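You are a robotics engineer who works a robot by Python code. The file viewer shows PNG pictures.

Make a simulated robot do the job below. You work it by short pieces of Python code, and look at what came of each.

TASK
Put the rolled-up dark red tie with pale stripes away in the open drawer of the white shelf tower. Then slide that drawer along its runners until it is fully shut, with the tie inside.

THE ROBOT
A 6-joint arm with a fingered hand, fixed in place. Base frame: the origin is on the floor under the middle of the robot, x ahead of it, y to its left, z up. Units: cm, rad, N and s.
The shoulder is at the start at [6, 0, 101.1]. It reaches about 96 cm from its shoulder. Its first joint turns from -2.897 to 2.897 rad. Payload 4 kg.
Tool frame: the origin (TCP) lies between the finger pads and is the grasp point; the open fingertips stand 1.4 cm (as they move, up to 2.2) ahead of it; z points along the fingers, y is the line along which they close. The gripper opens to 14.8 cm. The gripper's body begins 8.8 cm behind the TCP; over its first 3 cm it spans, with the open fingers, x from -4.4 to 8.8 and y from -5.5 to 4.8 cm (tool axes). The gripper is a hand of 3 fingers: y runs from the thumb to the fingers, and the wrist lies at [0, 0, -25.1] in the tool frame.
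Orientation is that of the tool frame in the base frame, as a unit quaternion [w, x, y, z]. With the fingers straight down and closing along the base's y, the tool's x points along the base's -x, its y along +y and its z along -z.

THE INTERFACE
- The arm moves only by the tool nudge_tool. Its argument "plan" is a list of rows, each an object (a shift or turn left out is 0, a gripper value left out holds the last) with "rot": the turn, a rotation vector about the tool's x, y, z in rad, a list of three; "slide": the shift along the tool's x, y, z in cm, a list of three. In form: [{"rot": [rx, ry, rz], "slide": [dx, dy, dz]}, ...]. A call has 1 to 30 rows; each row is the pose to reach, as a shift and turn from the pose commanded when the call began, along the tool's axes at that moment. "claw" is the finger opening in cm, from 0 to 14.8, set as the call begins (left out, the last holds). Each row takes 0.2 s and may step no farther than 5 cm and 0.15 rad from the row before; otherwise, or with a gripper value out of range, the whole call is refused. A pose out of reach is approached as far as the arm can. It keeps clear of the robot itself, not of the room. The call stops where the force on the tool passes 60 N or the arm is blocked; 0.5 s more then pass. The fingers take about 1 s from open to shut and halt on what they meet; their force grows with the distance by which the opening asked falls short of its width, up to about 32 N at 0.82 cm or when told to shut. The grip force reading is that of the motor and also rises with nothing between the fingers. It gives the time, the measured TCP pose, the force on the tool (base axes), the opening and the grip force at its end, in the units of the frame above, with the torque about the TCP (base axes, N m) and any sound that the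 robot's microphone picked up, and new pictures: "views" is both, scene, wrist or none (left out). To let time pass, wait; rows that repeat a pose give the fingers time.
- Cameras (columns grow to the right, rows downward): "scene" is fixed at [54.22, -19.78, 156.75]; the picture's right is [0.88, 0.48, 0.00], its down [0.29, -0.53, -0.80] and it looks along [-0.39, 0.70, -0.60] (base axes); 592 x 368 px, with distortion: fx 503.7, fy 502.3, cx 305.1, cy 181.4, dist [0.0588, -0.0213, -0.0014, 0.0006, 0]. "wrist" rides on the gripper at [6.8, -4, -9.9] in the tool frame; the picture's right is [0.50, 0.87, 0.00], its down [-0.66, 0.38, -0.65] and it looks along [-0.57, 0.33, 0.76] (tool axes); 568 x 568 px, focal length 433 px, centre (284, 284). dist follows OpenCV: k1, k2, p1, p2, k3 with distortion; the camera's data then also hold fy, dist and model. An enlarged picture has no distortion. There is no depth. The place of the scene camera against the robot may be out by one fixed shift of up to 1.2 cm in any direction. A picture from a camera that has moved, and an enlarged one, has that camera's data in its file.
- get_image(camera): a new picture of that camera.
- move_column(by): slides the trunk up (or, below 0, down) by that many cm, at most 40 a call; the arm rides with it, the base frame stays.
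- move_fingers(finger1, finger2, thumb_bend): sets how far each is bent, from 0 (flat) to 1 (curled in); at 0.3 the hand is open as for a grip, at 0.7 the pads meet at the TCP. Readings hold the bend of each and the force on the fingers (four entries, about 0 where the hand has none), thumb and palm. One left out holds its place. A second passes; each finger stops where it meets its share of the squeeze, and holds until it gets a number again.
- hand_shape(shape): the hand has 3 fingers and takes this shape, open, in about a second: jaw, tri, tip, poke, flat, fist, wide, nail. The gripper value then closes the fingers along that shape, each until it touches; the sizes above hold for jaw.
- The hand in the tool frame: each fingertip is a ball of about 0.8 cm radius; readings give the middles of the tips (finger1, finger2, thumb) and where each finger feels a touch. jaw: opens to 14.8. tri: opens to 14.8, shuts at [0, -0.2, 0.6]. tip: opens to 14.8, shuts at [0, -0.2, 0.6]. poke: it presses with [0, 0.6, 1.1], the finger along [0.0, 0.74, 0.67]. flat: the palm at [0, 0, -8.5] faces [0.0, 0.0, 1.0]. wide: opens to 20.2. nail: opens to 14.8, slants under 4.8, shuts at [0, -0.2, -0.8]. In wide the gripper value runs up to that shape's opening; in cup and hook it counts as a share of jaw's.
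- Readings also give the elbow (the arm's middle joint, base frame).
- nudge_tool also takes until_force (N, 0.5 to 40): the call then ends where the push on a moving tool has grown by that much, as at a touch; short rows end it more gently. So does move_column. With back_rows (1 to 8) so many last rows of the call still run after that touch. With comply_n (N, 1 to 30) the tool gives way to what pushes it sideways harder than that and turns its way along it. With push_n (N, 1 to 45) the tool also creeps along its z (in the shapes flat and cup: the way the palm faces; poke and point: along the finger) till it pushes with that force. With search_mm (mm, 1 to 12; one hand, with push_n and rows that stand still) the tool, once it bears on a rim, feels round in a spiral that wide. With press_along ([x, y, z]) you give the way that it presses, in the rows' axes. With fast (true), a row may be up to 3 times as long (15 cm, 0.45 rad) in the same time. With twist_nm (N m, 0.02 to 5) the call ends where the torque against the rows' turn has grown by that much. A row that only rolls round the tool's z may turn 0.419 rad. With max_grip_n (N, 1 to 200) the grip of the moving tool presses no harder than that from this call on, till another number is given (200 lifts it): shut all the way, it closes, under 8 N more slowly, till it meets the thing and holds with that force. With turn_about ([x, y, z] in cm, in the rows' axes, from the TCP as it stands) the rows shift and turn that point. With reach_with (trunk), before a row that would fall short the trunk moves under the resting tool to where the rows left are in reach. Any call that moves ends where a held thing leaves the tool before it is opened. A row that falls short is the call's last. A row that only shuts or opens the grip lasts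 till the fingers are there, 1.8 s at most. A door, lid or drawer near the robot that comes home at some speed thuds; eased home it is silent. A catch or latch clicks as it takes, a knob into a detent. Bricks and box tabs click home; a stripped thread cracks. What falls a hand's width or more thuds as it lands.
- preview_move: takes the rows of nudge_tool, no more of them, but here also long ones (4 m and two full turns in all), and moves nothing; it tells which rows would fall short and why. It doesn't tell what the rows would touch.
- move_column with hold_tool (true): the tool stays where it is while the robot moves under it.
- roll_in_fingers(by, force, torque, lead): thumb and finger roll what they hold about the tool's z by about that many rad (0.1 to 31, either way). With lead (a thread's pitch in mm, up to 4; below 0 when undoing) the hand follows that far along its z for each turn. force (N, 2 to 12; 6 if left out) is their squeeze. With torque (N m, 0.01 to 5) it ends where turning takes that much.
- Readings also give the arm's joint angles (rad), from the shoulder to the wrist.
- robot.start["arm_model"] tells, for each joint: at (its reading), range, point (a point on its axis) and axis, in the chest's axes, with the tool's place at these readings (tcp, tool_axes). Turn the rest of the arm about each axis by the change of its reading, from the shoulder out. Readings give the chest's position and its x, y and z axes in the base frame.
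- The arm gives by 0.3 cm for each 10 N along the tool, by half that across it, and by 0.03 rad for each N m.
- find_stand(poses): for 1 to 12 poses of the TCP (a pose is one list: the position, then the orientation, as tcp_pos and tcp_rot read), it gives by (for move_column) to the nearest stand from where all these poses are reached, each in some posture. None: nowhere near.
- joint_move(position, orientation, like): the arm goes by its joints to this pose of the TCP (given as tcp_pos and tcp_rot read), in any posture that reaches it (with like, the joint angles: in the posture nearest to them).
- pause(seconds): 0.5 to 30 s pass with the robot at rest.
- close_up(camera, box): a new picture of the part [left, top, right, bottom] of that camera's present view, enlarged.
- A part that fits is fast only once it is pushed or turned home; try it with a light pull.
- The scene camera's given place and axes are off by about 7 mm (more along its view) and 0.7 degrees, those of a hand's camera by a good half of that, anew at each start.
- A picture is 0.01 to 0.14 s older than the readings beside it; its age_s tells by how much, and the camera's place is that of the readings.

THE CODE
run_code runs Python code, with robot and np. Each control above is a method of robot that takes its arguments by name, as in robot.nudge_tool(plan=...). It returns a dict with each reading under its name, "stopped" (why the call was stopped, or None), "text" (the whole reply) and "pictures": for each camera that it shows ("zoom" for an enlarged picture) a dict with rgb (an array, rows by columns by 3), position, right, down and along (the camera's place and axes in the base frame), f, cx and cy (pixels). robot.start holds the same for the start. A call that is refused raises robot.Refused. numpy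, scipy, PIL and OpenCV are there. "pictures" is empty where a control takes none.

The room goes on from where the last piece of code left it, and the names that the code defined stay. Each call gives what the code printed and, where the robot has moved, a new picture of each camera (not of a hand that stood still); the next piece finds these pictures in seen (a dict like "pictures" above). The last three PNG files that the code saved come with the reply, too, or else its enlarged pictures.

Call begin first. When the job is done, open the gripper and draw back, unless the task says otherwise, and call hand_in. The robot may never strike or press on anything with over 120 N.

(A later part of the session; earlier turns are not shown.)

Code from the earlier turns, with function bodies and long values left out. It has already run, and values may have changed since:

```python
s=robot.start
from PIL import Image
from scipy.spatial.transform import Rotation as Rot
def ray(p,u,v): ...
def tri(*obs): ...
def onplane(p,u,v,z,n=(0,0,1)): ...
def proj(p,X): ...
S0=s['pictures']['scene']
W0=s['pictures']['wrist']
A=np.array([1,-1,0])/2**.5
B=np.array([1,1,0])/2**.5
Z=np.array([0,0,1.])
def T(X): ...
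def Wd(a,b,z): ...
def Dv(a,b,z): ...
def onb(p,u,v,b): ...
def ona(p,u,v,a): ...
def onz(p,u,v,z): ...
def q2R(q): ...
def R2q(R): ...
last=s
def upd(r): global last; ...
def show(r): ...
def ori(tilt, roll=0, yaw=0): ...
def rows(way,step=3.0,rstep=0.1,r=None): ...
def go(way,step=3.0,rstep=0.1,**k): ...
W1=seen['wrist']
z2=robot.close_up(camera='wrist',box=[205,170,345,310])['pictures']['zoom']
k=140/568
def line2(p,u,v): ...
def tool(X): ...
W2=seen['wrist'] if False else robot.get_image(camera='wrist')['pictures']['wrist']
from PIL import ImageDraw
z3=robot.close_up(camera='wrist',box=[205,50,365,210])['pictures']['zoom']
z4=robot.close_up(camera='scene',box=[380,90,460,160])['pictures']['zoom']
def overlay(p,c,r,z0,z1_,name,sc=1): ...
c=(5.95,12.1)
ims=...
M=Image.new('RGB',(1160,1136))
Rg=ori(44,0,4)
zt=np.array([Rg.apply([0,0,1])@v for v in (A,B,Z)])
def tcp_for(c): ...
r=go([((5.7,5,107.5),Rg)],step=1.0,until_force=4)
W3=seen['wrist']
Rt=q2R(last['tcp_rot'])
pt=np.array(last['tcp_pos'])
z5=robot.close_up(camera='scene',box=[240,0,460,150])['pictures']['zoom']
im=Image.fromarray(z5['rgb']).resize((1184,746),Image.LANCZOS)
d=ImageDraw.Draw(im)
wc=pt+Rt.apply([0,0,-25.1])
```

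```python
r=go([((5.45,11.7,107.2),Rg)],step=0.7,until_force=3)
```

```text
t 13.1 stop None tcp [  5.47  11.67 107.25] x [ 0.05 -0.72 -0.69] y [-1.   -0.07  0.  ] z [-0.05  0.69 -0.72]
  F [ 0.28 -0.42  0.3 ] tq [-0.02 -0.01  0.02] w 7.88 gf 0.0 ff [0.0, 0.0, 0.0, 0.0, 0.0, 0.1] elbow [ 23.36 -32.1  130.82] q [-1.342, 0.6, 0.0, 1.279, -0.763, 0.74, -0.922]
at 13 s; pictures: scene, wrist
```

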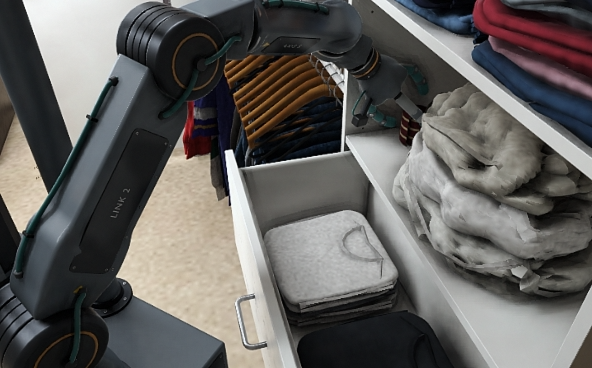

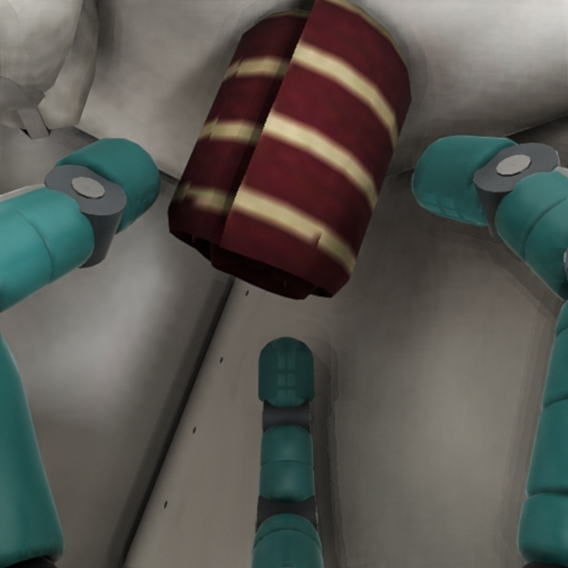

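```python
r=go([((5.45,11.7,104.75),Rg)],step=0.5,until_force=2.5)
z5=robot.close_up(camera='scene',box=[320,40,460,160])['pictures']['zoom']
```

```text
t 14.9 stop None tcp [  5.32  11.74 104.65] x [ 0.04 -0.72 -0.7 ] y [-1.   -0.07  0.  ] z [-0.05  0.69 -0.72]
  F [-0.07 -0.49  0.9 ] tq [-0.01  0.01 -0.04] w 7.87 gf 0.1 ff [0.0, 0.0, 0.0, 0.0, 0.4, 0.0] elbow [ 22.61 -31.57 130.81] q [-1.347, 0.621, 0.0, 1.328, -0.819, 0.674, -0.808]
at 15 s; pictures: scene, wrist, 024_zoom.png
```

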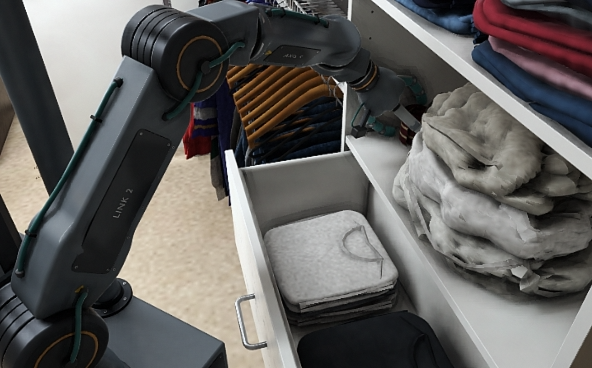

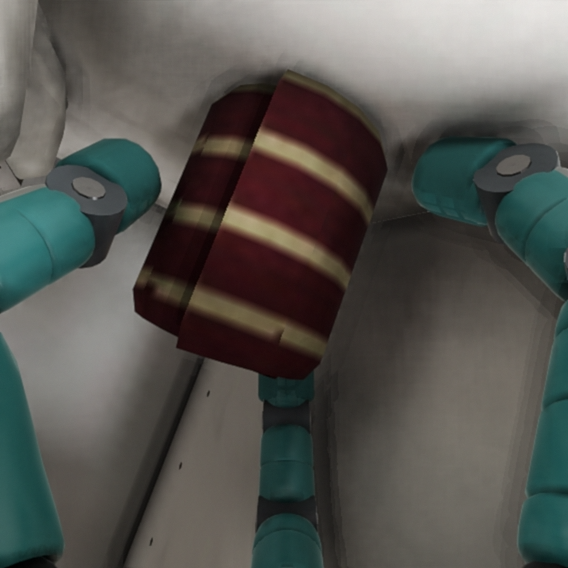

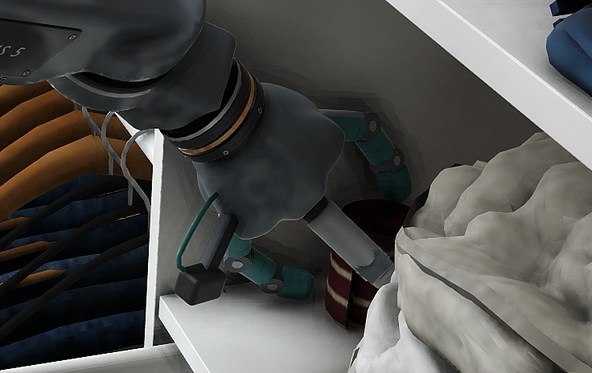

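```python
r=upd(robot.nudge_tool(plan=[{'slide':[0,0,0]}]*6,claw=0,max_grip_n=7.5));show(r);print(r['text'])
z5=robot.close_up(camera='scene',box=[320,40,460,160])['pictures']['zoom']
```

```text
t 16.8 stop None tcp [  5.32  11.77 104.64] x [ 0.04 -0.72 -0.7 ] y [-1.   -0.07  0.  ] z [-0.05  0.69 -0.72]
  F [ 0.49  0.07 -0.6 ] tq [ 0.01 -0.02  0.02] w 6.42 gf 7.7 ff [3.8, 3.2, 0.0, 0.0, 5.7, 0.0] elbow [ 22.61 -31.57 130.81] q [-1.346, 0.621, 0.0, 1.328, -0.819, 0.672, -0.81]
  >> touch: [[2.62, 1.16, 0.88], [-3.26, 1.51, 0.38], [-0.16, -3.71, 0.67]]
clock: 16.8
tcp_pos: [30.08, 68.21, 104.64]
tcp_rot: [0.341, -0.382, 0.844, 0.157]
force: [0.4, -0.3, -0.6]
mean force: [0.12, -0.2, -0.11]
torque: [-0.01, -0.02, 0.02]
gripper_width: 6.42
grip_force: 7.7
shape: jaw
bend: [0.57, 0.53, 0.51]
finger forces: [3.8, 3.2, 0.0, 0.0, 5.7, 0.0]
fingertips: [[2.69, 1.63, 0.48], [-3.53, 2.15, 0.5], [0.01, -4.14, 0.47]]
touch: [[2.62, 1.16, 0.88], [-3.26, 1.51, 0.38], [-0.16, -3.71, 0.67]]
joint angles: [-1.346, 0.621, 0.0, 1.328, -0.819, 0.672, -0.81]
elbow: [11.67, 25.34, 130.81]
joints allow a turn about the tool's z of: [3.84, -2.094]
trunk travel left (down, up): [-44.2, 14.8]
chest position: [0.05, 0.19, 101.14]
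chest axes: [[1.0, 0.0, 0.0002], [0.0, 1.0, -0.0016], [-0.0002, 0.0016, 1.0]]
at 17 s; pictures: scene, wrist, 027_zoom.png
```

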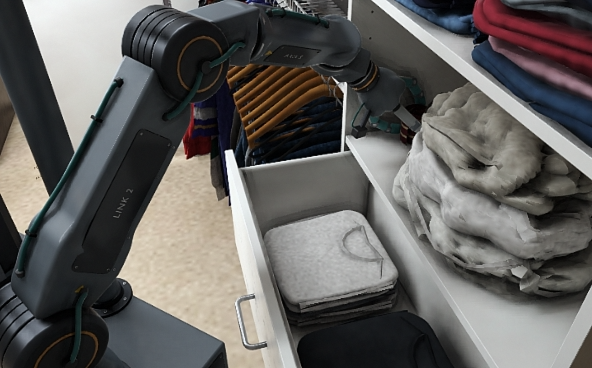

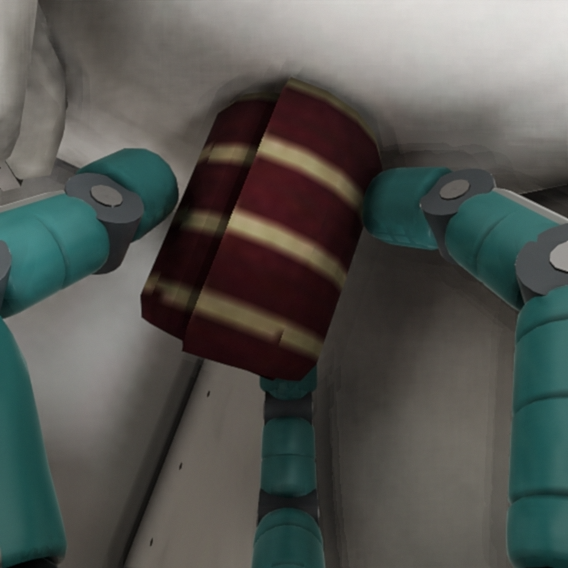

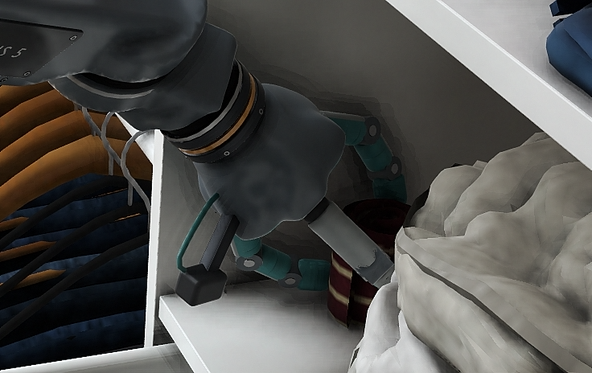

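```python
r=go([((5.5,11.3,106.7),Rg)],step=0.5,until_force=5)
print(r['fingertips'],r.get('touch'))
z5=robot.close_up(camera='scene',box=[320,40,460,160])['pictures']['zoom']
```

```text
t 18.4 stop None tcp [  5.52  11.43 106.83] x [ 0.04 -0.72 -0.7 ] y [-1.   -0.07  0.  ] z [-0.05  0.69 -0.72]
  F [ 0.42  0.28 -0.1 ] tq [-0.03  0.01  0.03] w 6.1 gf 7.0 ff [3.2, 2.6, 0.1, 0.0, 5.0, 0.1] elbow [ 23.13 -32.19 131.61] q [-1.347, 0.593, 0.0, 1.311, -0.792, 0.716, -0.867]
  >> touch: [[2.56, 0.86, 0.85], [-3.23, 1.16, 0.51], [-0.07, -3.7, 0.6]]
[[2.55, 1.49, 0.48], [-3.34, 1.89, 0.55], [-0.01, -4.13, 0.48]] [[2.56, 0.86, 0.85], [-3.23, 1.16, 0.51], [-0.07, -3.7, 0.6]]
at 18 s; pictures: scene, wrist, 030_zoom.png
```

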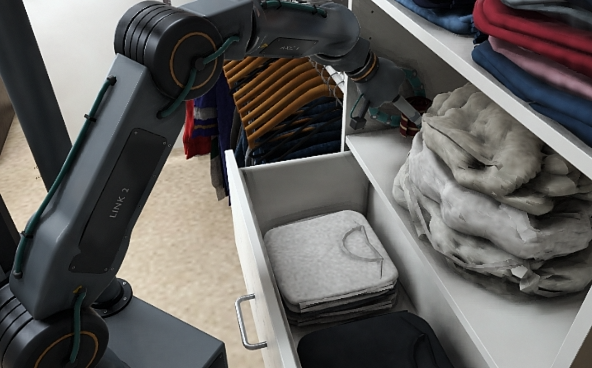

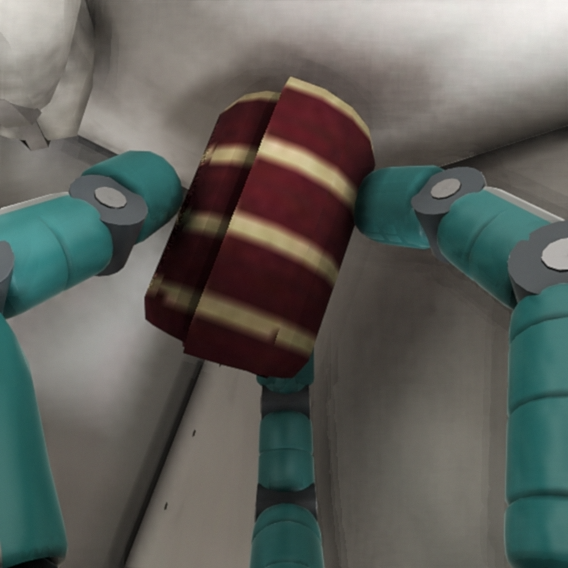

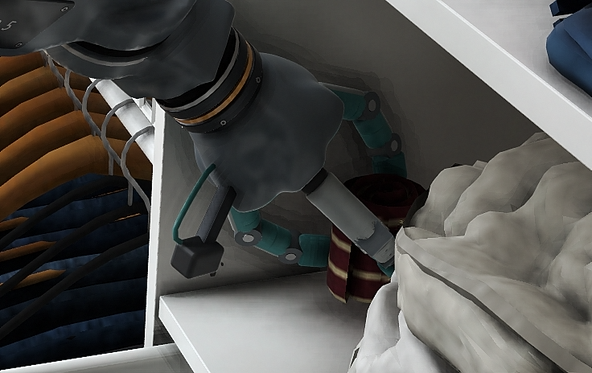

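```python
r=go([((5.7,6,107.0),Rg),((6.5,0,107.3),Rg),((9,-6,107.5),Rg),((14,-9,108),Rg)],step=1.0,until_force=6)
print(r['fingertips'],r.get('touch'))
z5=robot.close_up(camera='scene',box=[220,60,420,200])['pictures']['zoom']
```

```text
t 28.5 stop None tcp [ 13.99  -9.31 108.01] x [ 0.05 -0.72 -0.7 ] y [-1.   -0.07 -0.  ] z [-0.05  0.69 -0.72]
  F [ 0.28 -0.14 -0.7 ] tq [-0.04  0.05  0.05] w 6.1 gf 7.8 ff [3.6, 2.4, 0.1, 0.0, 5.6, 0.0] elbow [ 32.89 -48.89 140.01] q [-1.456, 0.059, 0.0, 2.094, -1.098, 0.586, -0.384]
  >> touch: [[2.52, 0.84, 0.84], [-3.15, 1.26, 0.39], [-0.06, -3.46, 0.64]]
[[2.62, 1.4, 0.51], [-3.29, 1.82, 0.55], [0.04, -4.01, 0.49]] [[2.52, 0.84, 0.84], [-3.15, 1.26, 0.39], [-0.06, -3.46, 0.64]]
at 29 s; pictures: scene, wrist, 033_zoom.png
```

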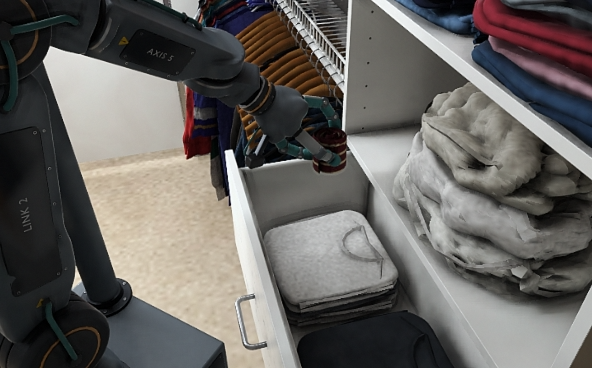

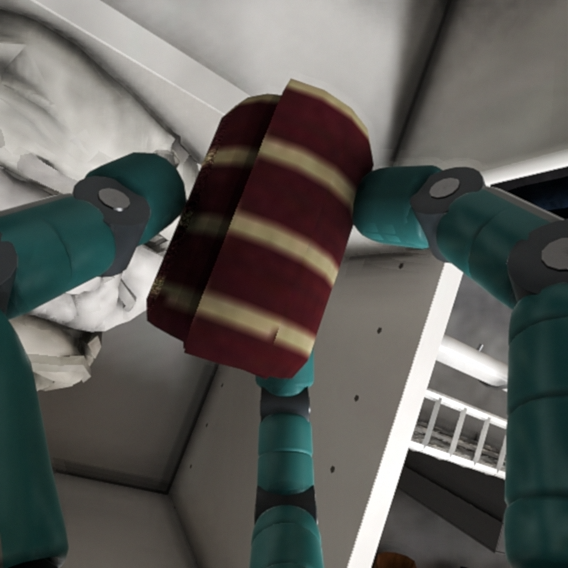

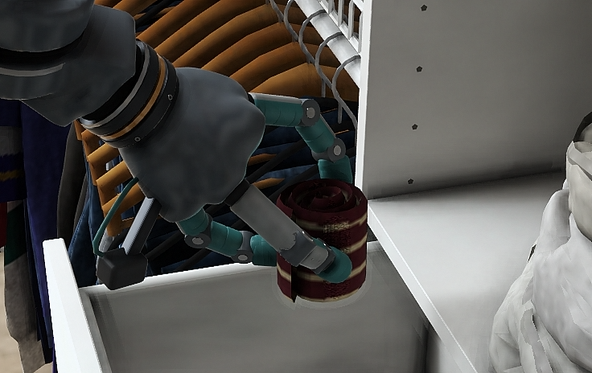

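```python
for u,v in [(263,231),(358,209),(400,279),(291,309)]: print('white',onz(S0,u,v,85.0))
print('dark corner',T(tri((S0,407,311),(W0,165,163))[0]),tri((S0,407,311),(W0,165,163))[1])
print('dark collar',T(tri((S0,429,334),(W0,118,184))[0]),tri((S0,429,334),(W0,118,184))[1])
for u,v in [(297,340),(407,311)]: print('dark',onz(S0,u,v,84))
# tie bottom relative to the tool
Rt=q2R(last['tcp_rot']);pt=np.array(last['tcp_pos'])
Wn=seen['wrist']
for nm,a,b in [('flap bot',(293,302),(291,78)),('flap top',(296,219),(184,353))]:
    X,e=tri((z5,*a),(Wn,*b));print(nm,T(X)-T(pt),e)
for yaw in (45,60,75):
    Rp=ori(44,0,yaw)
    print(yaw,robot.preview_move(plan=rows([((14,-9,108),Rp),((13.5,-9,89.5),None)],5,0.15))['text'])
```

```text
white [  7.57 -20.32  85.  ]
white [ 6.4   1.28 85.  ]
white [27.6   1.55 85.  ]
white [ 28.73 -19.86  85.  ]
dark corner [33.73  0.35 83.6 ] [0.11, 0.11]
dark collar [40.23  0.93 85.25] [0.0, 0.0]
dark [ 34.48 -20.35  84.  ]
dark [3.403e+01 5.000e-02 8.400e+01]
flap bot [ 2.27 -1.88 -3.95] [0.11, 0.11]
flap top [ 2.29 -1.84  2.87] [0.15, 0.15]
45 would fall short: row 6, 7, 8, 9 (row 6: joint 6 at its end (1 is at the shoulder); short by 2.3 cm and 0.0 rad; another posture of the arm reaches the last pose; with reach_with the robot looks for a place from which the rows are in reach)
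fingertips at the last pose, as now bent (base frame): [[19.9, 46.2, 87.3], [19.5, 50.5, 91.3], [25.3, 48.1, 89.1]]
60 would fall short: row 7, 8, 9, 10, 11 (row 7: joint 6 at its end (1 is at the shoulder); short by 0.2 cm and 0.175 rad; another posture of the arm reaches the last pose; with reach_with the robot looks for a place from which the rows are in reach)
fingertips at the last pose, as now bent (base frame): [[20.3, 45.9, 87.3], [18.8, 49.9, 91.3], [25.1, 49.1, 89.1]]
75 would fall short: row 7, 8, 9, 10, 11, 12, 13 (row 7: joint 6 at its end (1 is at the shoulder); short by 0.2 cm and 0.157 rad; another posture of the arm reaches the last pose; with reach_with the robot looks for a place from which the rows are in reach)
fingertips at the last pose, as now bent (base frame): [[20.8, 45.7, 87.3], [18.4, 49.2, 91.3], [24.6, 50.1, 89.1]]
at 29 s; pictures: scene, wrist
```

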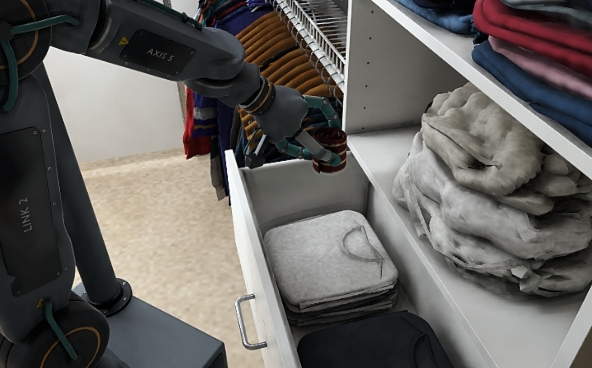

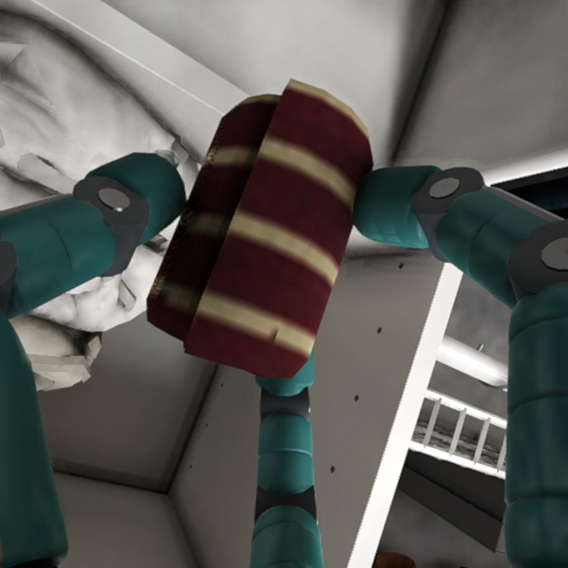

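```python
from scipy.optimize import least_squares
am=s['arm_model']
def fk(q,cz):
    Rr=Rot.identity();t=np.zeros(3);pts=[]
    for i in range(7):
        p=np.array(am['point'][i]);pts.append(Rr.apply(p)+t)
        ax=np.array(am['axis'][i])
        if not ax.any(): continue
        Ri=Rot.from_rotvec(ax/np.linalg.norm(ax)*(q[i]-am['at'][i]))
        t=t+Rr.apply(p-Ri.apply(p));Rr=Rr*Ri
    c=np.array([0.05,0.16,cz])
    return Rr.apply(am['tcp'])+t+c, Rr*Rot.from_matrix(np.array(am['tool_axes']).T), np.array(pts)+c
def ik(p,R,cz,q0):
    idx=[0,1,3,4,5,6]
    def f(x):
        q=np.zeros(7);q[idx]=x;P,Rr,_=fk(q,cz)
        return np.r_[P-p,20*(R.inv()*Rr).as_rotvec()]
    so=least_squares(f,np.array(q0)[idx]);q=np.zeros(7);q[idx]=so.x
    return q,np.linalg.norm(so.fun)
P,Rr,pts=fk(last['joint angles'],101.14);print(P,last['tcp_pos'],(q2R(last['tcp_rot']).inv()*Rr).magnitude())
for yaw in (30,45,60,75):
  for cz in (83,77,71):
    q,e=ik(Wd(14,-9,89.5),ori(44,0,yaw),cz,last['joint angles']);pts=fk(q,cz)[2]
    print(yaw,cz,q.round(2),round(e,2),'elbow',T(pts[3]),'wrist',T(pts[5]))
```

```text
[ 21.43187409  47.18352207 108.19470151] [21.31, 47.18, 108.01] 0.00313825045560887
30 83 [-1.23  0.02  0.    2.15  0.22  0.24 -1.96] 0.0 elbow [ 34.59 -49.21 122.17] wrist [ 22.71 -24.09 107.53]
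30 77 [-1.23 -0.04  0.    2.01  0.03  0.47 -1.88] 0.0 elbow [ 35.6  -51.33 116.38] wrist [ 22.71 -24.09 107.53]
30 71 [-1.23 -0.06  0.    1.85 -0.08  0.69 -1.89] 0.0 elbow [ 36.08 -52.36 110.43] wrist [ 22.71 -24.09 107.53]
45 83 [-1.09  0.05  0.    2.12 -2.11 -0.48  0.47] 0.0 elbow [ 34.81 -47.86 122.01] wrist [ 26.32 -21.31 107.53]
45 77 [-1.1  -0.    0.    1.98  0.48  0.64 -2.66] 0.0 elbow [ 35.51 -50.05 116.29] wrist [ 26.31 -21.32 107.53]
45 71 [-1.1  -0.03  0.    1.82  0.29  0.83 -2.54] 0.0 elbow [ 35.85 -51.11 110.37] wrist [ 26.31 -21.32 107.53]
60 83 [-0.99  0.12  0.    2.03 -1.96 -0.78  0.23] 0.0 elbow [ 34.87 -45.21 121.54] wrist [ 29.09 -17.7  107.53]
60 77 [-0.99  0.06  0.    1.9  -2.08 -0.92  0.5 ] 0.0 elbow [ 35.31 -47.31 115.95] wrist [ 29.09 -17.7  107.53]
60 71 [-0.99  0.04  0.    1.74 -2.15 -1.09  0.72] 0.0 elbow [ 35.53 -48.33 110.1 ] wrist [ 29.09 -17.7  107.54]
75 83 [-0.93  0.21  0.    1.91 -1.92 -1.07  0.13] 0.0 elbow [ 34.91 -41.75 120.64] wrist [ 30.83 -13.5  107.53]
75 77 [-0.93  0.16  0.    1.78 -1.97 -1.21  0.35] 0.0 elbow [ 35.19 -43.65 115.19] wrist [ 30.83 -13.5  107.53]
75 71 [-0.93  0.14  0.    1.62 -1.98 -1.37  0.56] 0.0 elbow [ 35.31 -44.53 109.41] wrist [ 30.82 -13.5  107.53]
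at 29 s; pictures: none, as the robot has not moved
```

```python
q=last['joint angles']
for f in np.linspace(0,1,8):
    q,e=ik(Wd(14-1.5*f,-9+2*f,108),ori(44,0,4+41*f),95,q);pts=fk(q,95)[2]
    print(q.round(2),round(e,2),'elbow',T(pts[3]),'wrist',T(pts[5]))
r=upd(robot.move_column(by=-6,hold_tool=True));show(r)
Rp=ori(44,0,45)
print(robot.preview_move(plan=rows([((12.5,-7,108),Rp)],1,0.05))['text'])
```

```text
[-1.45  0.01  0.    1.95 -0.91  0.74 -0.7 ] 0.0 elbow [ 34.02 -50.18 134.23] wrist [ 15.22 -26.38 126.03]
[-1.41 -0.    0.    1.96 -0.78  0.64 -0.86] 0.0 elbow [ 34.47 -50.49 134.28] wrist [ 16.78 -25.88 126.03]
[-1.36 -0.01  0.    1.97 -0.6   0.56 -1.08] 0.0 elbow [ 34.77 -50.63 134.31] wrist [ 18.3  -25.2  126.03]
[-1.31 -0.01  0.    1.97 -0.37  0.5  -1.37] 0.0 elbow [ 34.94 -50.57 134.31] wrist [ 19.77 -24.34 126.03]
[-1.26 -0.01  0.    1.96 -0.11  0.48 -1.71] 0.0 elbow [ 34.98 -50.29 134.29] wrist [ 21.17 -23.32 126.03]
[-1.21  0.01  0.    1.95  0.13  0.51 -2.05] 0.0 elbow [ 34.94 -49.78 134.24] wrist [ 22.49 -22.14 126.03]
[-1.16  0.03  0.    1.93  0.32  0.57 -2.35] 0.0 elbow [ 34.85 -49.02 134.16] wrist [ 23.71 -20.8  126.03]
[-1.12  0.05  0.    1.9   0.44  0.65 -2.61] 0.0 elbow [ 34.73 -48.03 134.03] wrist [ 24.81 -19.32 126.03]
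t 29.9 stop None tcp [ 14.03  -9.29 108.05] x [ 0.05 -0.72 -0.7 ] y [-1.   -0.07 -0.  ] z [-0.05  0.69 -0.72]
  F [ 0.14 -0.57 -1.  ] tq [-0.01  0.01 -0.02] w 6.1 gf 7.0 ff [3.5, 2.5, 0.0, 0.0, 5.4, 0.0] elbow [ 34.18 -50.46 134.57] q [-1.456, 0.005, 0.0, 1.962, -0.918, 0.735, -0.684]
  >> touch: [[2.48, 0.93, 0.91], [-3.24, 1.16, 0.47], [-0.09, -3.56, 0.56]]
every row is in reach
fingertips at the last pose, as now bent (base frame): [[20.5, 48.4, 105.7], [20.1, 52.6, 109.8], [25.9, 50.3, 107.5]]
at 30 s; pictures: scene, wrist
```

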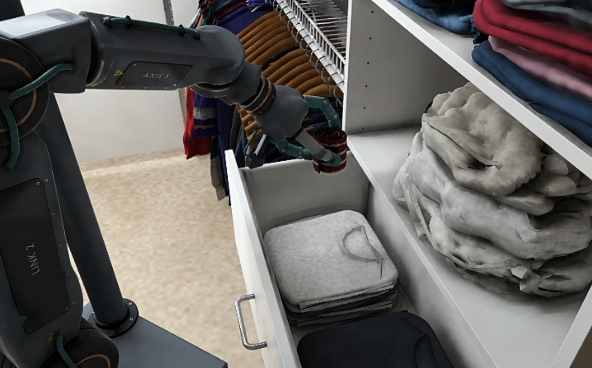

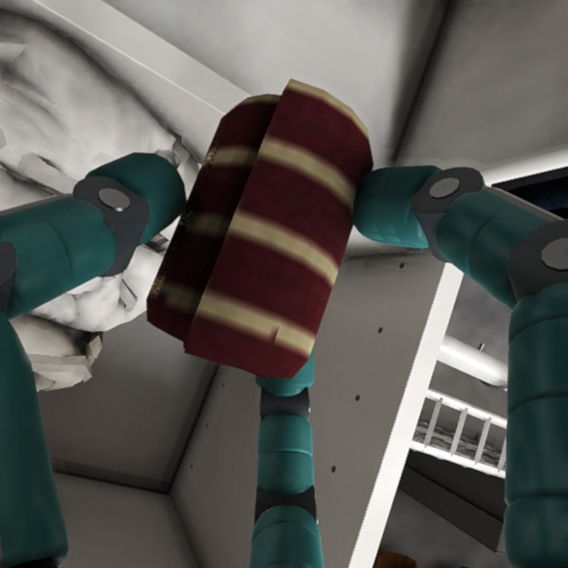

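```python
Rp=ori(44,0,48)
r=go([((12.5,-7,108),Rp)],step=1,rstep=0.04)
r=upd(robot.move_column(by=-10,until_force=5));show(r)
print(r['chest position'])
```

```text
t 34.4 stop None tcp [ 12.66  -6.82 107.97] x [ 0.54 -0.48 -0.69] y [-0.67 -0.74 -0.  ] z [-0.51  0.47 -0.72]
  F [ 0.57  0.   -0.3 ] tq [-0.02  0.01 -0.04] w 6.09 gf 7.3 ff [3.4, 2.4, 0.0, 0.0, 5.5, 0.0] elbow [ 34.49 -47.48 134.45] q [-1.093, 0.066, 0.0, 1.89, 0.483, 0.696, -2.723]
  >> touch: [[2.52, 0.91, 0.87], [-3.21, 1.17, 0.46], [-0.06, -3.51, 0.63]]
t 41.1 stop None tcp [12.47 -6.82 97.91] x [ 0.54 -0.48 -0.69] y [-0.67 -0.74 -0.  ] z [-0.51  0.47 -0.72]
  F [0.14 0.14 0.5 ] tq [ 0.01 -0.03 -0.03] w 6.08 gf 7.3 ff [3.7, 2.2, 0.0, 0.1, 5.8, 0.0] elbow [ 34.46 -47.64 123.99] q [-1.093, 0.065, 0.0, 1.885, 0.48, 0.7, -2.719]
  >> touch: [[2.53, 0.85, 0.92], [-3.19, 1.13, 0.37], [-0.08, -3.34, 0.73]]
[-0.03, 0.09, 85.2]
at 41 s; pictures: scene, wrist
```

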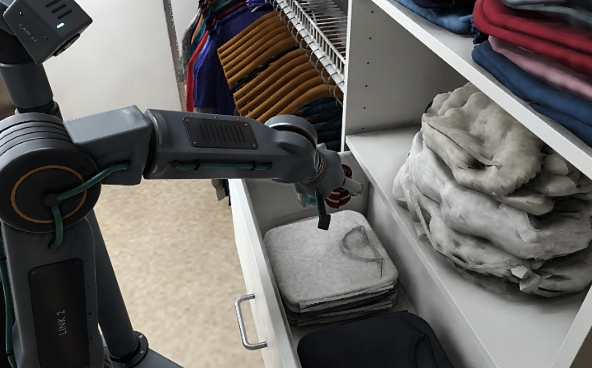

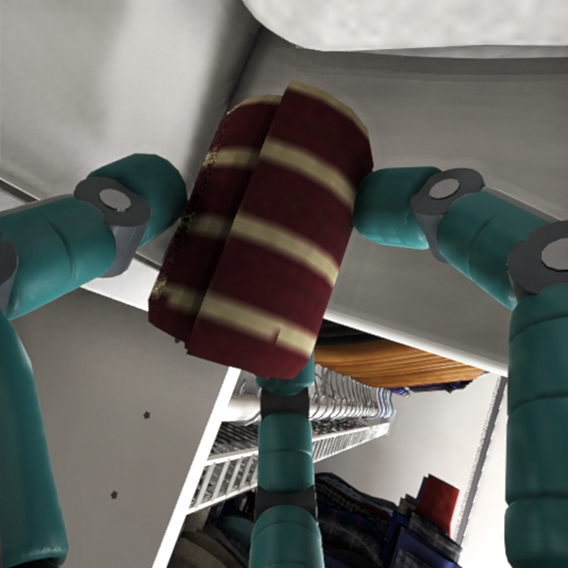

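```python
r=upd(robot.move_column(by=-6,until_force=3));show(r)
z5=robot.close_up(camera='scene',box=[190,130,410,290])['pictures']['zoom']
```

```text
t 45.4 stop None tcp [12.68 -6.89 91.83] x [ 0.54 -0.48 -0.69] y [-0.67 -0.74 -0.  ] z [-0.51  0.47 -0.72]
  F [-0.42  0.14 -0.2 ] tq [-0.01  0.    0.02] w 6.08 gf 7.7 ff [3.7, 2.2, 0.1, 0.1, 5.8, 0.0] elbow [ 34.62 -47.57 118.36] q [-1.093, 0.065, 0.0, 1.887, 0.478, 0.702, -2.719]
  >> touch: [[2.48, 0.95, 0.89], [-3.23, 1.19, 0.36], [-0.14, -3.38, 0.57]]
at 45 s; pictures: scene, wrist, 046_zoom.png
```

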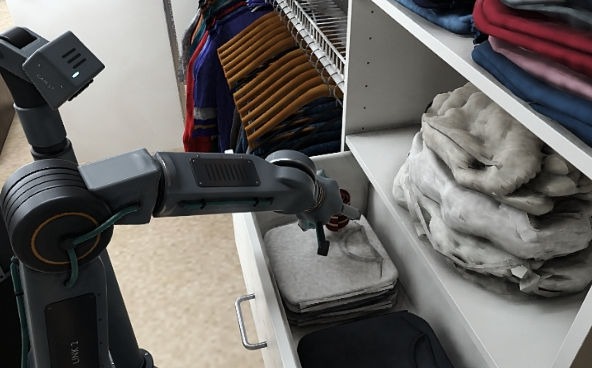

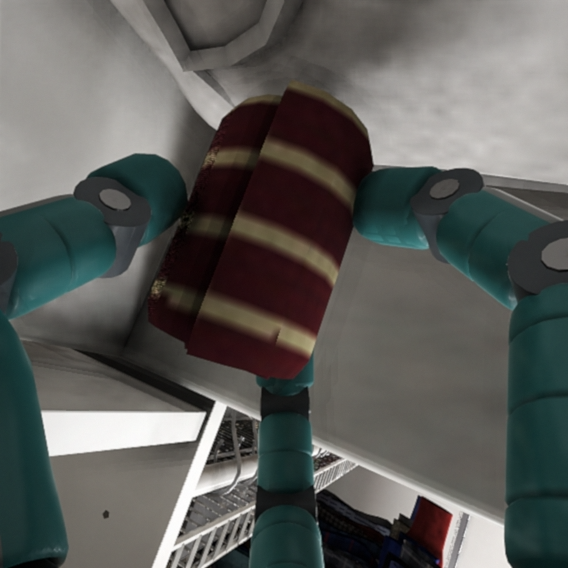

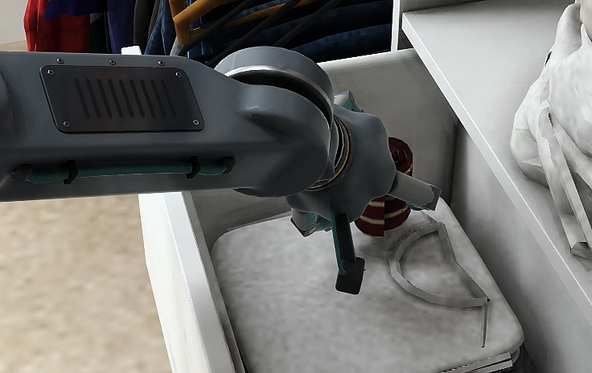

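```python
r=go([((11.9,-7.8,91.3),Rp)],step=0.5,until_force=3)
r=go([((11.9,-7.8,88.6),Rp)],step=0.2,until_force=1.5)
print(r['text'])
z5=robot.close_up(camera='scene',box=[260,170,400,280])['pictures']['zoom']
```

```text
t 46.6 stop None tcp [11.71 -7.71 91.33] x [ 0.54 -0.48 -0.7 ] y [-0.66 -0.75  0.  ] z [-0.52  0.46 -0.72]
  F [-0.14 -0.99 -0.6 ] tq [0.01 0.01 0.01] w 6.08 gf 7.5 ff [3.7, 2.3, 0.0, 0.0, 5.7, 0.0] elbow [ 34.69 -48.04 118.29] q [-1.115, 0.056, 0.0, 1.92, 0.515, 0.665, -2.728]
  >> touch: [[2.47, 0.99, 0.85], [-3.14, 1.22, 0.38], [-0.09, -3.41, 0.57]]
t 49.5 stop stopped in row 12: the force on the tool changed by as much as was asked; the commanded pose now lies on the row's line, as far along as the tool got tcp [11.89 -7.85 89.36] x [ 0.53 -0.48 -0.7 ] y [-0.67 -0.74  0.  ] z [-0.52  0.47 -0.72]
  F [-0.07  0.07  0.1 ] tq [0.01 0.01 0.  ] w 5.99 gf 7.5 ff [4.1, 2.1, 0.0, 0.1, 5.6, 0.1] elbow [ 34.55 -47.76 118.22] q [-1.115, 0.065, 0.0, 1.974, 0.59, 0.606, -2.777]
  >> touch: [[2.54, 0.95, 0.93], [-3.17, 1.32, 0.42], [-0.14, -3.46, 0.63]]
clock: 49.5
tcp_pos: [20.86, 49.69, 89.36]
tcp_rot: [-0.258, 0.671, -0.639, -0.272]
force: [0.0, 0.1, 0.1]
torque: [0.01, 0.0, 0.0]
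gripper_width: 5.99
grip_force: 7.5
shape: jaw
bend: [0.59, 0.54, 0.52]
finger forces: [4.1, 2.1, 0.0, 0.1, 5.6, 0.1]
fingertips: [[2.49, 1.44, 0.52], [-3.26, 1.86, 0.62], [0.04, -4.01, 0.49]]
touch: [[2.54, 0.95, 0.93], [-3.17, 1.32, 0.42], [-0.14, -3.46, 0.63]]
joint angles: [-1.115, 0.065, 0.0, 1.974, 0.59, 0.606, -2.777]
elbow: [8.66, 5.45, 118.22]
joints allow a turn about the tool's z of: [5.76, -0.175]
trunk travel left (down, up): [-22.4, 36.6]
chest position: [-0.03, 0.05, 79.26]
chest axes: [[1.0, 0.0, 0.0003], [0.0, 1.0, -0.0009], [-0.0003, 0.0009, 1.0]]
stopped in row 12: the force on the tool changed by as much as was asked; the commanded pose now lies on the row's line, as far along as the tool got
at 50 s; pictures: scene, wrist, 050_zoom.png
```

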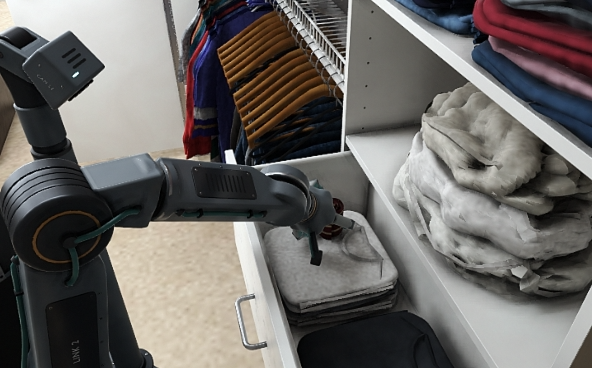

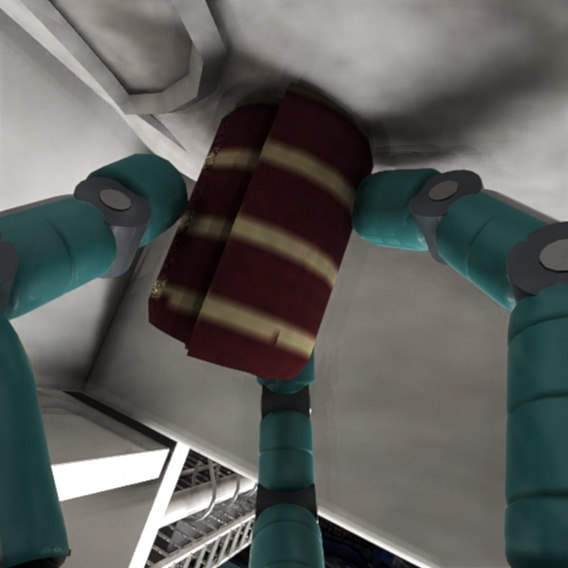

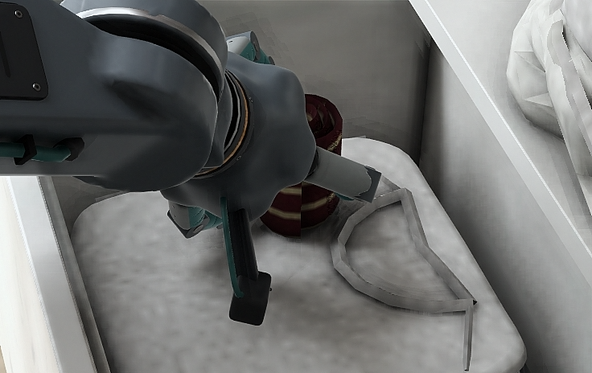

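```python
r=upd(robot.nudge_tool(plan=[{'slide':[0,0,0]}]*4,claw=8.2));show(r)
r=go([((11.9,-7.85,93.5),Rp)],step=0.5,until_force=3)
z5=robot.close_up(camera='scene',box=[260,170,400,280])['pictures']['zoom']
```

```text
t 51.4 stop None tcp [11.91 -7.84 89.4 ] x [ 0.53 -0.48 -0.7 ] y [-0.67 -0.74  0.  ] z [-0.52  0.46 -0.72]
  F [ 0.78 -0.21 -0.8 ] tq [-0.07  0.06 -0.02] w 8.13 gf 0.0 ff [0.6, 0.1, 0.0, 0.0, 0.0, 0.0] elbow [ 34.55 -47.76 118.22] q [-1.115, 0.065, 0.0, 1.974, 0.59, 0.606, -2.779]
  >> touch: [[4.53, 2.13, 1.54], -, -]
t 53.6 stop None tcp [11.72 -7.92 93.29] x [ 0.53 -0.48 -0.7 ] y [-0.67 -0.74  0.  ] z [-0.52  0.46 -0.72]
  F [-1.13  0.28 -0.7 ] tq [0.01 0.01 0.04] w 8.15 gf 0.1 ff [0.0, 0.0, 0.0, 0.1, 0.0, 0.1] elbow [ 34.73 -48.62 118.05] q [-1.117, 0.037, 0.0, 1.873, 0.431, 0.721, -2.658]
at 54 s; pictures: scene, wrist, 054_zoom.png
```

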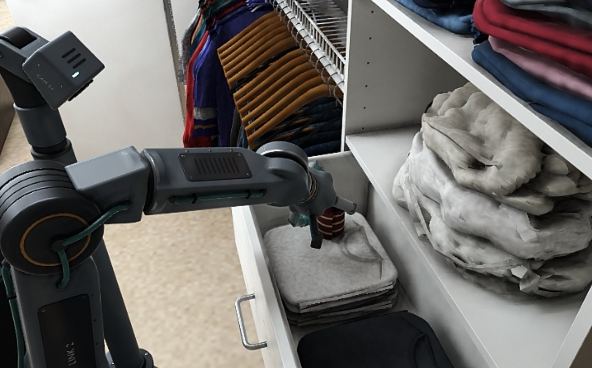

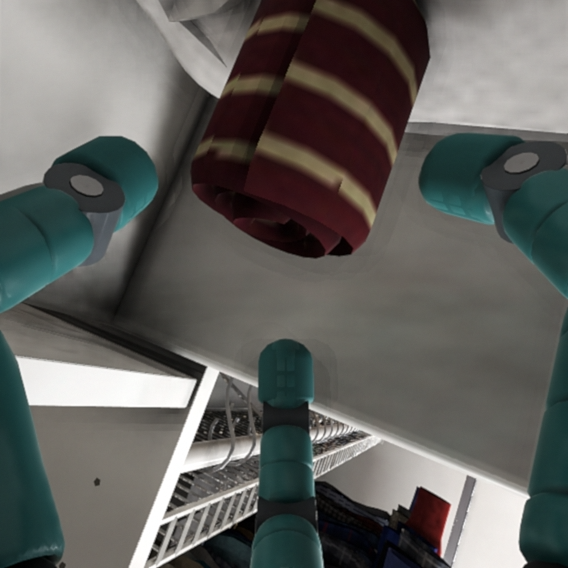

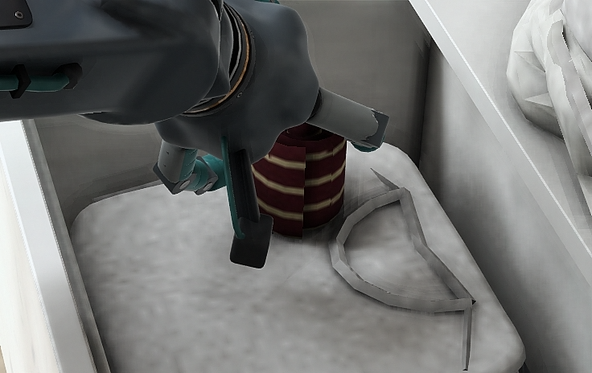

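```python
r=upd(robot.move_column(by=6,until_force=4));show(r)
r=upd(robot.move_column(by=14));show(r)
print(r['chest position'])
z5=robot.close_up(camera='scene',box=[200,140,420,368])['pictures']['zoom']
z6=robot.close_up(camera='scene',box=[215,275,325,365])['pictures']['zoom']
```

```text
t 58.0 stop None tcp [11.87 -7.89 99.38] x [ 0.54 -0.49 -0.69] y [-0.67 -0.74 -0.  ] z [-0.51  0.46 -0.73]
  F [-0.   -0.28  0.  ] tq [ 0.02 -0.01  0.  ] w 8.15 gf 0.0 ff [0.0, 0.0, 0.1, 0.0, 0.1, 0.0] elbow [ 34.98 -48.83 124.37] q [-1.119, 0.038, 0.0, 1.868, 0.41, 0.728, -2.642]
t 60.2 stop None tcp [ 11.73  -7.84 113.32] x [ 0.54 -0.49 -0.69] y [-0.67 -0.74 -0.  ] z [-0.51  0.46 -0.73]
  F [-0.49 -0.21  0.8 ] tq [ 0.01  0.03 -0.03] w 8.15 gf 0.0 ff [0.1, 0.0, 0.1, 0.1, 0.1, 0.0] elbow [ 34.78 -48.58 138.62] q [-1.121, 0.038, 0.0, 1.869, 0.41, 0.724, -2.641]
[-0.02, 0.16, 99.31]
at 60 s; pictures: scene, wrist, 058_zoom.png, 059_zoom.png
```

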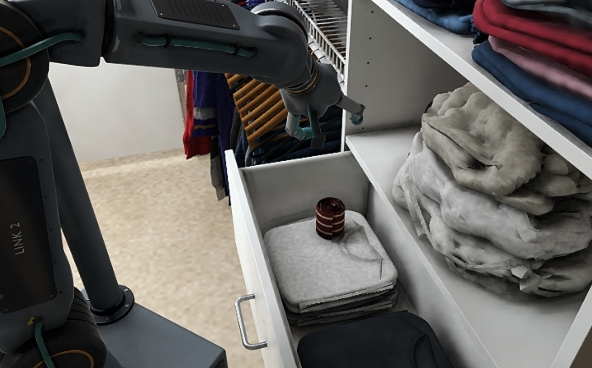

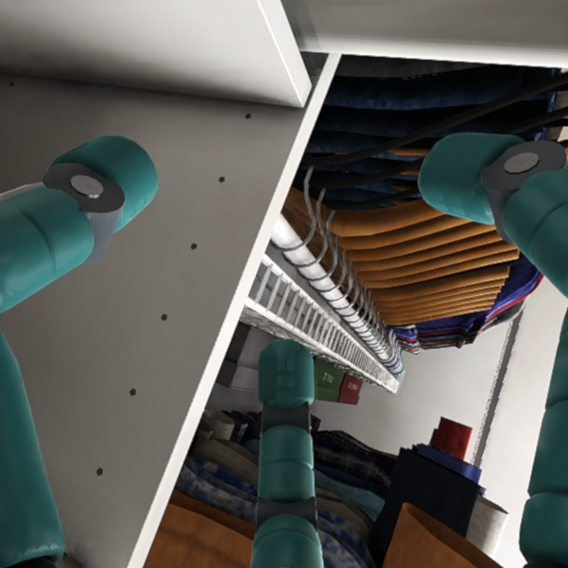

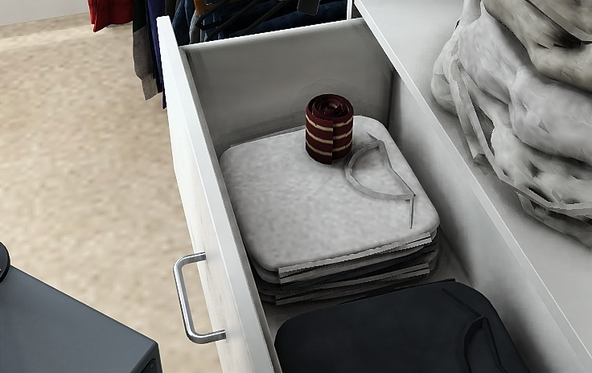

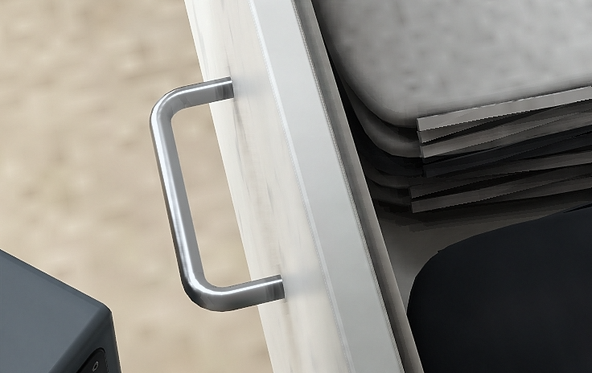

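```python
print('tie top',ona(z5,329,107,11.9),'bottom front',onz(z5,333,163,84.8))
for b in (-24,-24.7,-25.4):
    print(b,'feet',onb(z6,232,88,b),onb(z6,283,287,b),'top outer',onb(z6,252,0,b),onb(z6,351,372,b),onb(z5,157,17,b),'bottom',onb(z6,185,0,b))
for a_,tilt,roll,yaw,cz in [(24,35,-30,0,80),(24,35,-30,0,88),(24,35,90,0,85),(24,40,-30,-20,85)]:
    q=[-1.7,-0.3,0,2.1,-1.0,1.2,-0.5];print(a_,tilt,roll,yaw,cz)
    for b,z_ in [(-29,110),(-29,95),(-22,95),(-12,95),(-2,95)]:
        q,e=ik(Wd(a_,b,z_),ori(tilt,roll,yaw),cz,q);pts=fk(q,cz)[2]
        print('  ',q.round(2),round(e,2),'elbow',T(pts[3]),'wrist',T(pts[5]))
```

```text
tie top [11.9  -7.23 92.49] bottom front [13.74 -7.06 84.8 ]
-24 feet [ 13.19 -24.    72.08] [ 24.98 -24.    71.29] top outer [ 22.4  -24.    88.37] [ 39.74 -24.    86.24] [-15.74 -24.    91.02] bottom [ -5.01 -24.    59.48]
-24.7 feet [ 18.53 -24.71  78.39] [ 29.42 -24.7   77.66] top outer [ 27.05 -24.7   93.47] [ 43.08 -24.7   91.5 ] [ -8.25 -24.7   95.93] bottom [  1.68 -24.7   66.74]
-25.4 feet [ 23.86 -25.4   84.71] [ 33.87 -25.4   84.04] top outer [ 31.69 -25.4   98.57] [ 46.44 -25.4   96.76] [ -0.76 -25.4  100.83] bottom [  8.36 -25.4   73.99]
24 35 -30 0 80
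   [-1.68 -0.42  0.    1.68 -1.02  1.79 -1.81] 0.0 elbow [ 46.3  -61.21 117.42] wrist [ 24.   -43.39 130.53]
   [-1.68 -0.49  0.    2.21 -0.89  1.27 -1.38] 0.0 elbow [ 48.53 -63.   116.34] wrist [ 24.01 -43.39 115.53]
   [-1.42 -0.35  0.    2.13 -0.73  1.06 -1.55] 0.0 elbow [ 42.59 -61.58 118.12] wrist [ 24.01 -36.39 115.53]
   [-1.22 -0.13  0.    1.95 -0.59  0.92 -1.73] 0.0 elbow [ 37.16 -54.65 119.42] wrist [ 24.   -26.39 115.53]
   [-1.11  0.11  0.    1.69 -0.51  0.91 -1.87] 0.0 elbow [ 34.06 -45.98 118.66] wrist [ 24.   -16.39 115.53]
24 35 -30 0 88
   [-1.68 -0.48  0.    1.98 -0.93  1.51 -1.58] 0.0 elbow [ 48.1  -62.64 124.57] wrist [ 24.01 -43.39 130.53]
   [-1.68 -0.46  0.    2.45 -0.9   0.99 -1.1 ] 0.0 elbow [ 47.42 -62.11 124.91] wrist [ 24.01 -43.38 115.53]
   [-1.42 -0.31  0.    2.36 -0.79  0.77 -1.27] 0.0 elbow [ 41.46 -60.05 126.57] wrist [ 24.01 -36.39 115.53]
   [-1.22 -0.08  0.    2.16 -0.65  0.64 -1.47] 0.0 elbow [ 36.27 -52.74 127.44] wrist [ 24.01 -26.39 115.53]
   [-1.11  0.15  0.    1.89 -0.53  0.63 -1.67] 0.0 elbow [ 33.51 -44.34 126.26] wrist [ 24.01 -16.39 115.53]
24 35 90 0 85
   [-1.68 -0.46  0.    1.87 -0.96  1.61  0.43] 0.0 elbow [ 47.58 -62.23 121.83] wrist [ 24.   -43.39 130.53]
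   [-1.68 -0.48  0.    2.36 -0.89  1.1   0.88] 0.0 elbow [ 48.08 -62.63 121.58] wrist [ 24.   -43.39 115.53]
   [-1.42 -0.33  0.    2.28 -0.75  0.88  0.71] 0.0 elbow [ 42.07 -60.87 123.34] wrist [ 24.   -36.39 115.53]
   [-1.22 -0.1   0.    2.08 -0.61  0.74  0.51] 0.0 elbow [ 36.71 -53.7  124.44] wrist [ 24.   -26.39 115.53]
   [-1.11  0.13  0.    1.82 -0.51  0.74  0.34] 0.0 elbow [ 33.78 -45.16 123.47] wrist [ 24.   -16.39 115.53]
24 40 -30 -20 85
   [-1.88 -0.36  0.    1.86 -1.29  1.88 -1.27] 0.0 elbow [ 45.89 -58.22 123.02] wrist [ 18.49 -44.15 129.2 ]
   [-1.88 -0.35  0.    2.33 -1.16  1.4  -0.74] 0.0 elbow [ 45.26 -57.9  123.21] wrist [ 18.5  -44.15 114.2 ]
   [-1.62 -0.23  0.    2.25 -1.11  1.17 -0.83] 0.0 elbow [ 40.66 -57.11 124.06] wrist [ 18.5  -37.15 114.2 ]
   [-1.39 -0.04  0.    2.06 -1.04  0.98 -0.95] 0.0 elbow [ 35.35 -51.63 124.39] wrist [ 18.5  -27.15 114.2 ]
   [-1.25  0.17  0.    1.81 -0.96  0.91 -1.1 ] 0.0 elbow [ 31.95 -44.12 123.05] wrist [ 18.5  -17.15 114.2 ]
at 60 s; pictures: none, as the robot has not moved
```

```python
r=upd(robot.move_column(by=-12,hold_tool=True));show(r)
Rq=ori(33,-30,0)
way=[((20,-20,113),ori(36,-10,15)),((24,-28,109),Rq)]
print(robot.preview_move(plan=rows(way,1.5,0.06))['text'])
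print(len(rows(way,1.5,0.06)))
```

```text
t 62.6 stop None tcp [ 11.88  -7.75 113.43] x [ 0.54 -0.49 -0.69] y [-0.67 -0.74 -0.  ] z [-0.51  0.47 -0.72]
  F [-0.07 -0.07 -0.3 ] tq [ 0.01  0.05 -0.01] w 8.15 gf 0.1 ff [0.1, 0.0, 0.1, 0.1, 0.1, 0.0] elbow [ 34.8  -48.74 126.45] q [-1.121, 0.031, 0.0, 1.491, 0.106, 1.129, -2.501]
every row is in reach
fingertips at the last pose, as now bent (base frame): [[12.4, 24.1, 105.7], [13.8, 31.5, 109.8], [19.8, 25.6, 109.8]]
17
at 63 s; pictures: scene, wrist
```

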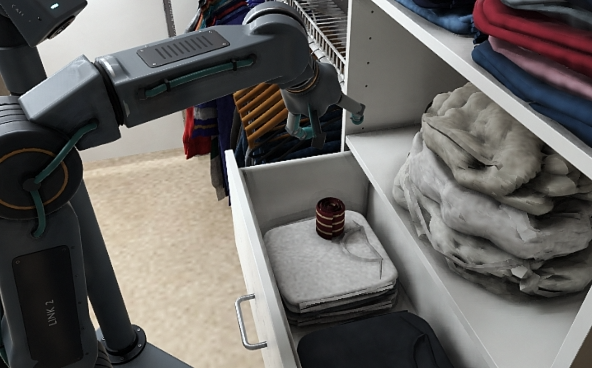

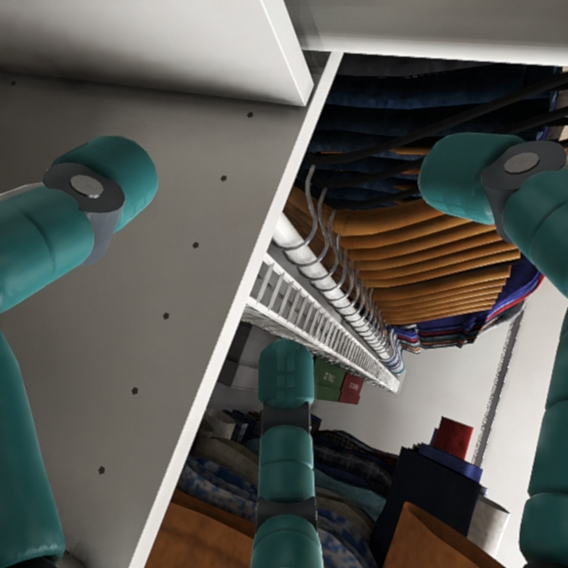

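```python
r=go(way,1.5,0.06)
print(r['chest position'])
```

```text
t 67.4 stop None tcp [ 24.08 -28.14 108.85] x [ 0.5  -0.72 -0.48] y [-0.86 -0.42 -0.27] z [-0.01  0.55 -0.84]
  F [ 0.14 -0.57 -0.3 ] tq [ 0.01 -0.02  0.02] w 8.15 gf 0.1 ff [0.0, 0.1, 0.0, 0.1, 0.0, 0.0] elbow [ 46.64 -63.05 124.25] q [-1.588, -0.457, 0.0, 1.963, -0.846, 1.466, -1.66]
[-0.1, 0.04, 87.2]
at 67 s; pictures: scene, wrist
```

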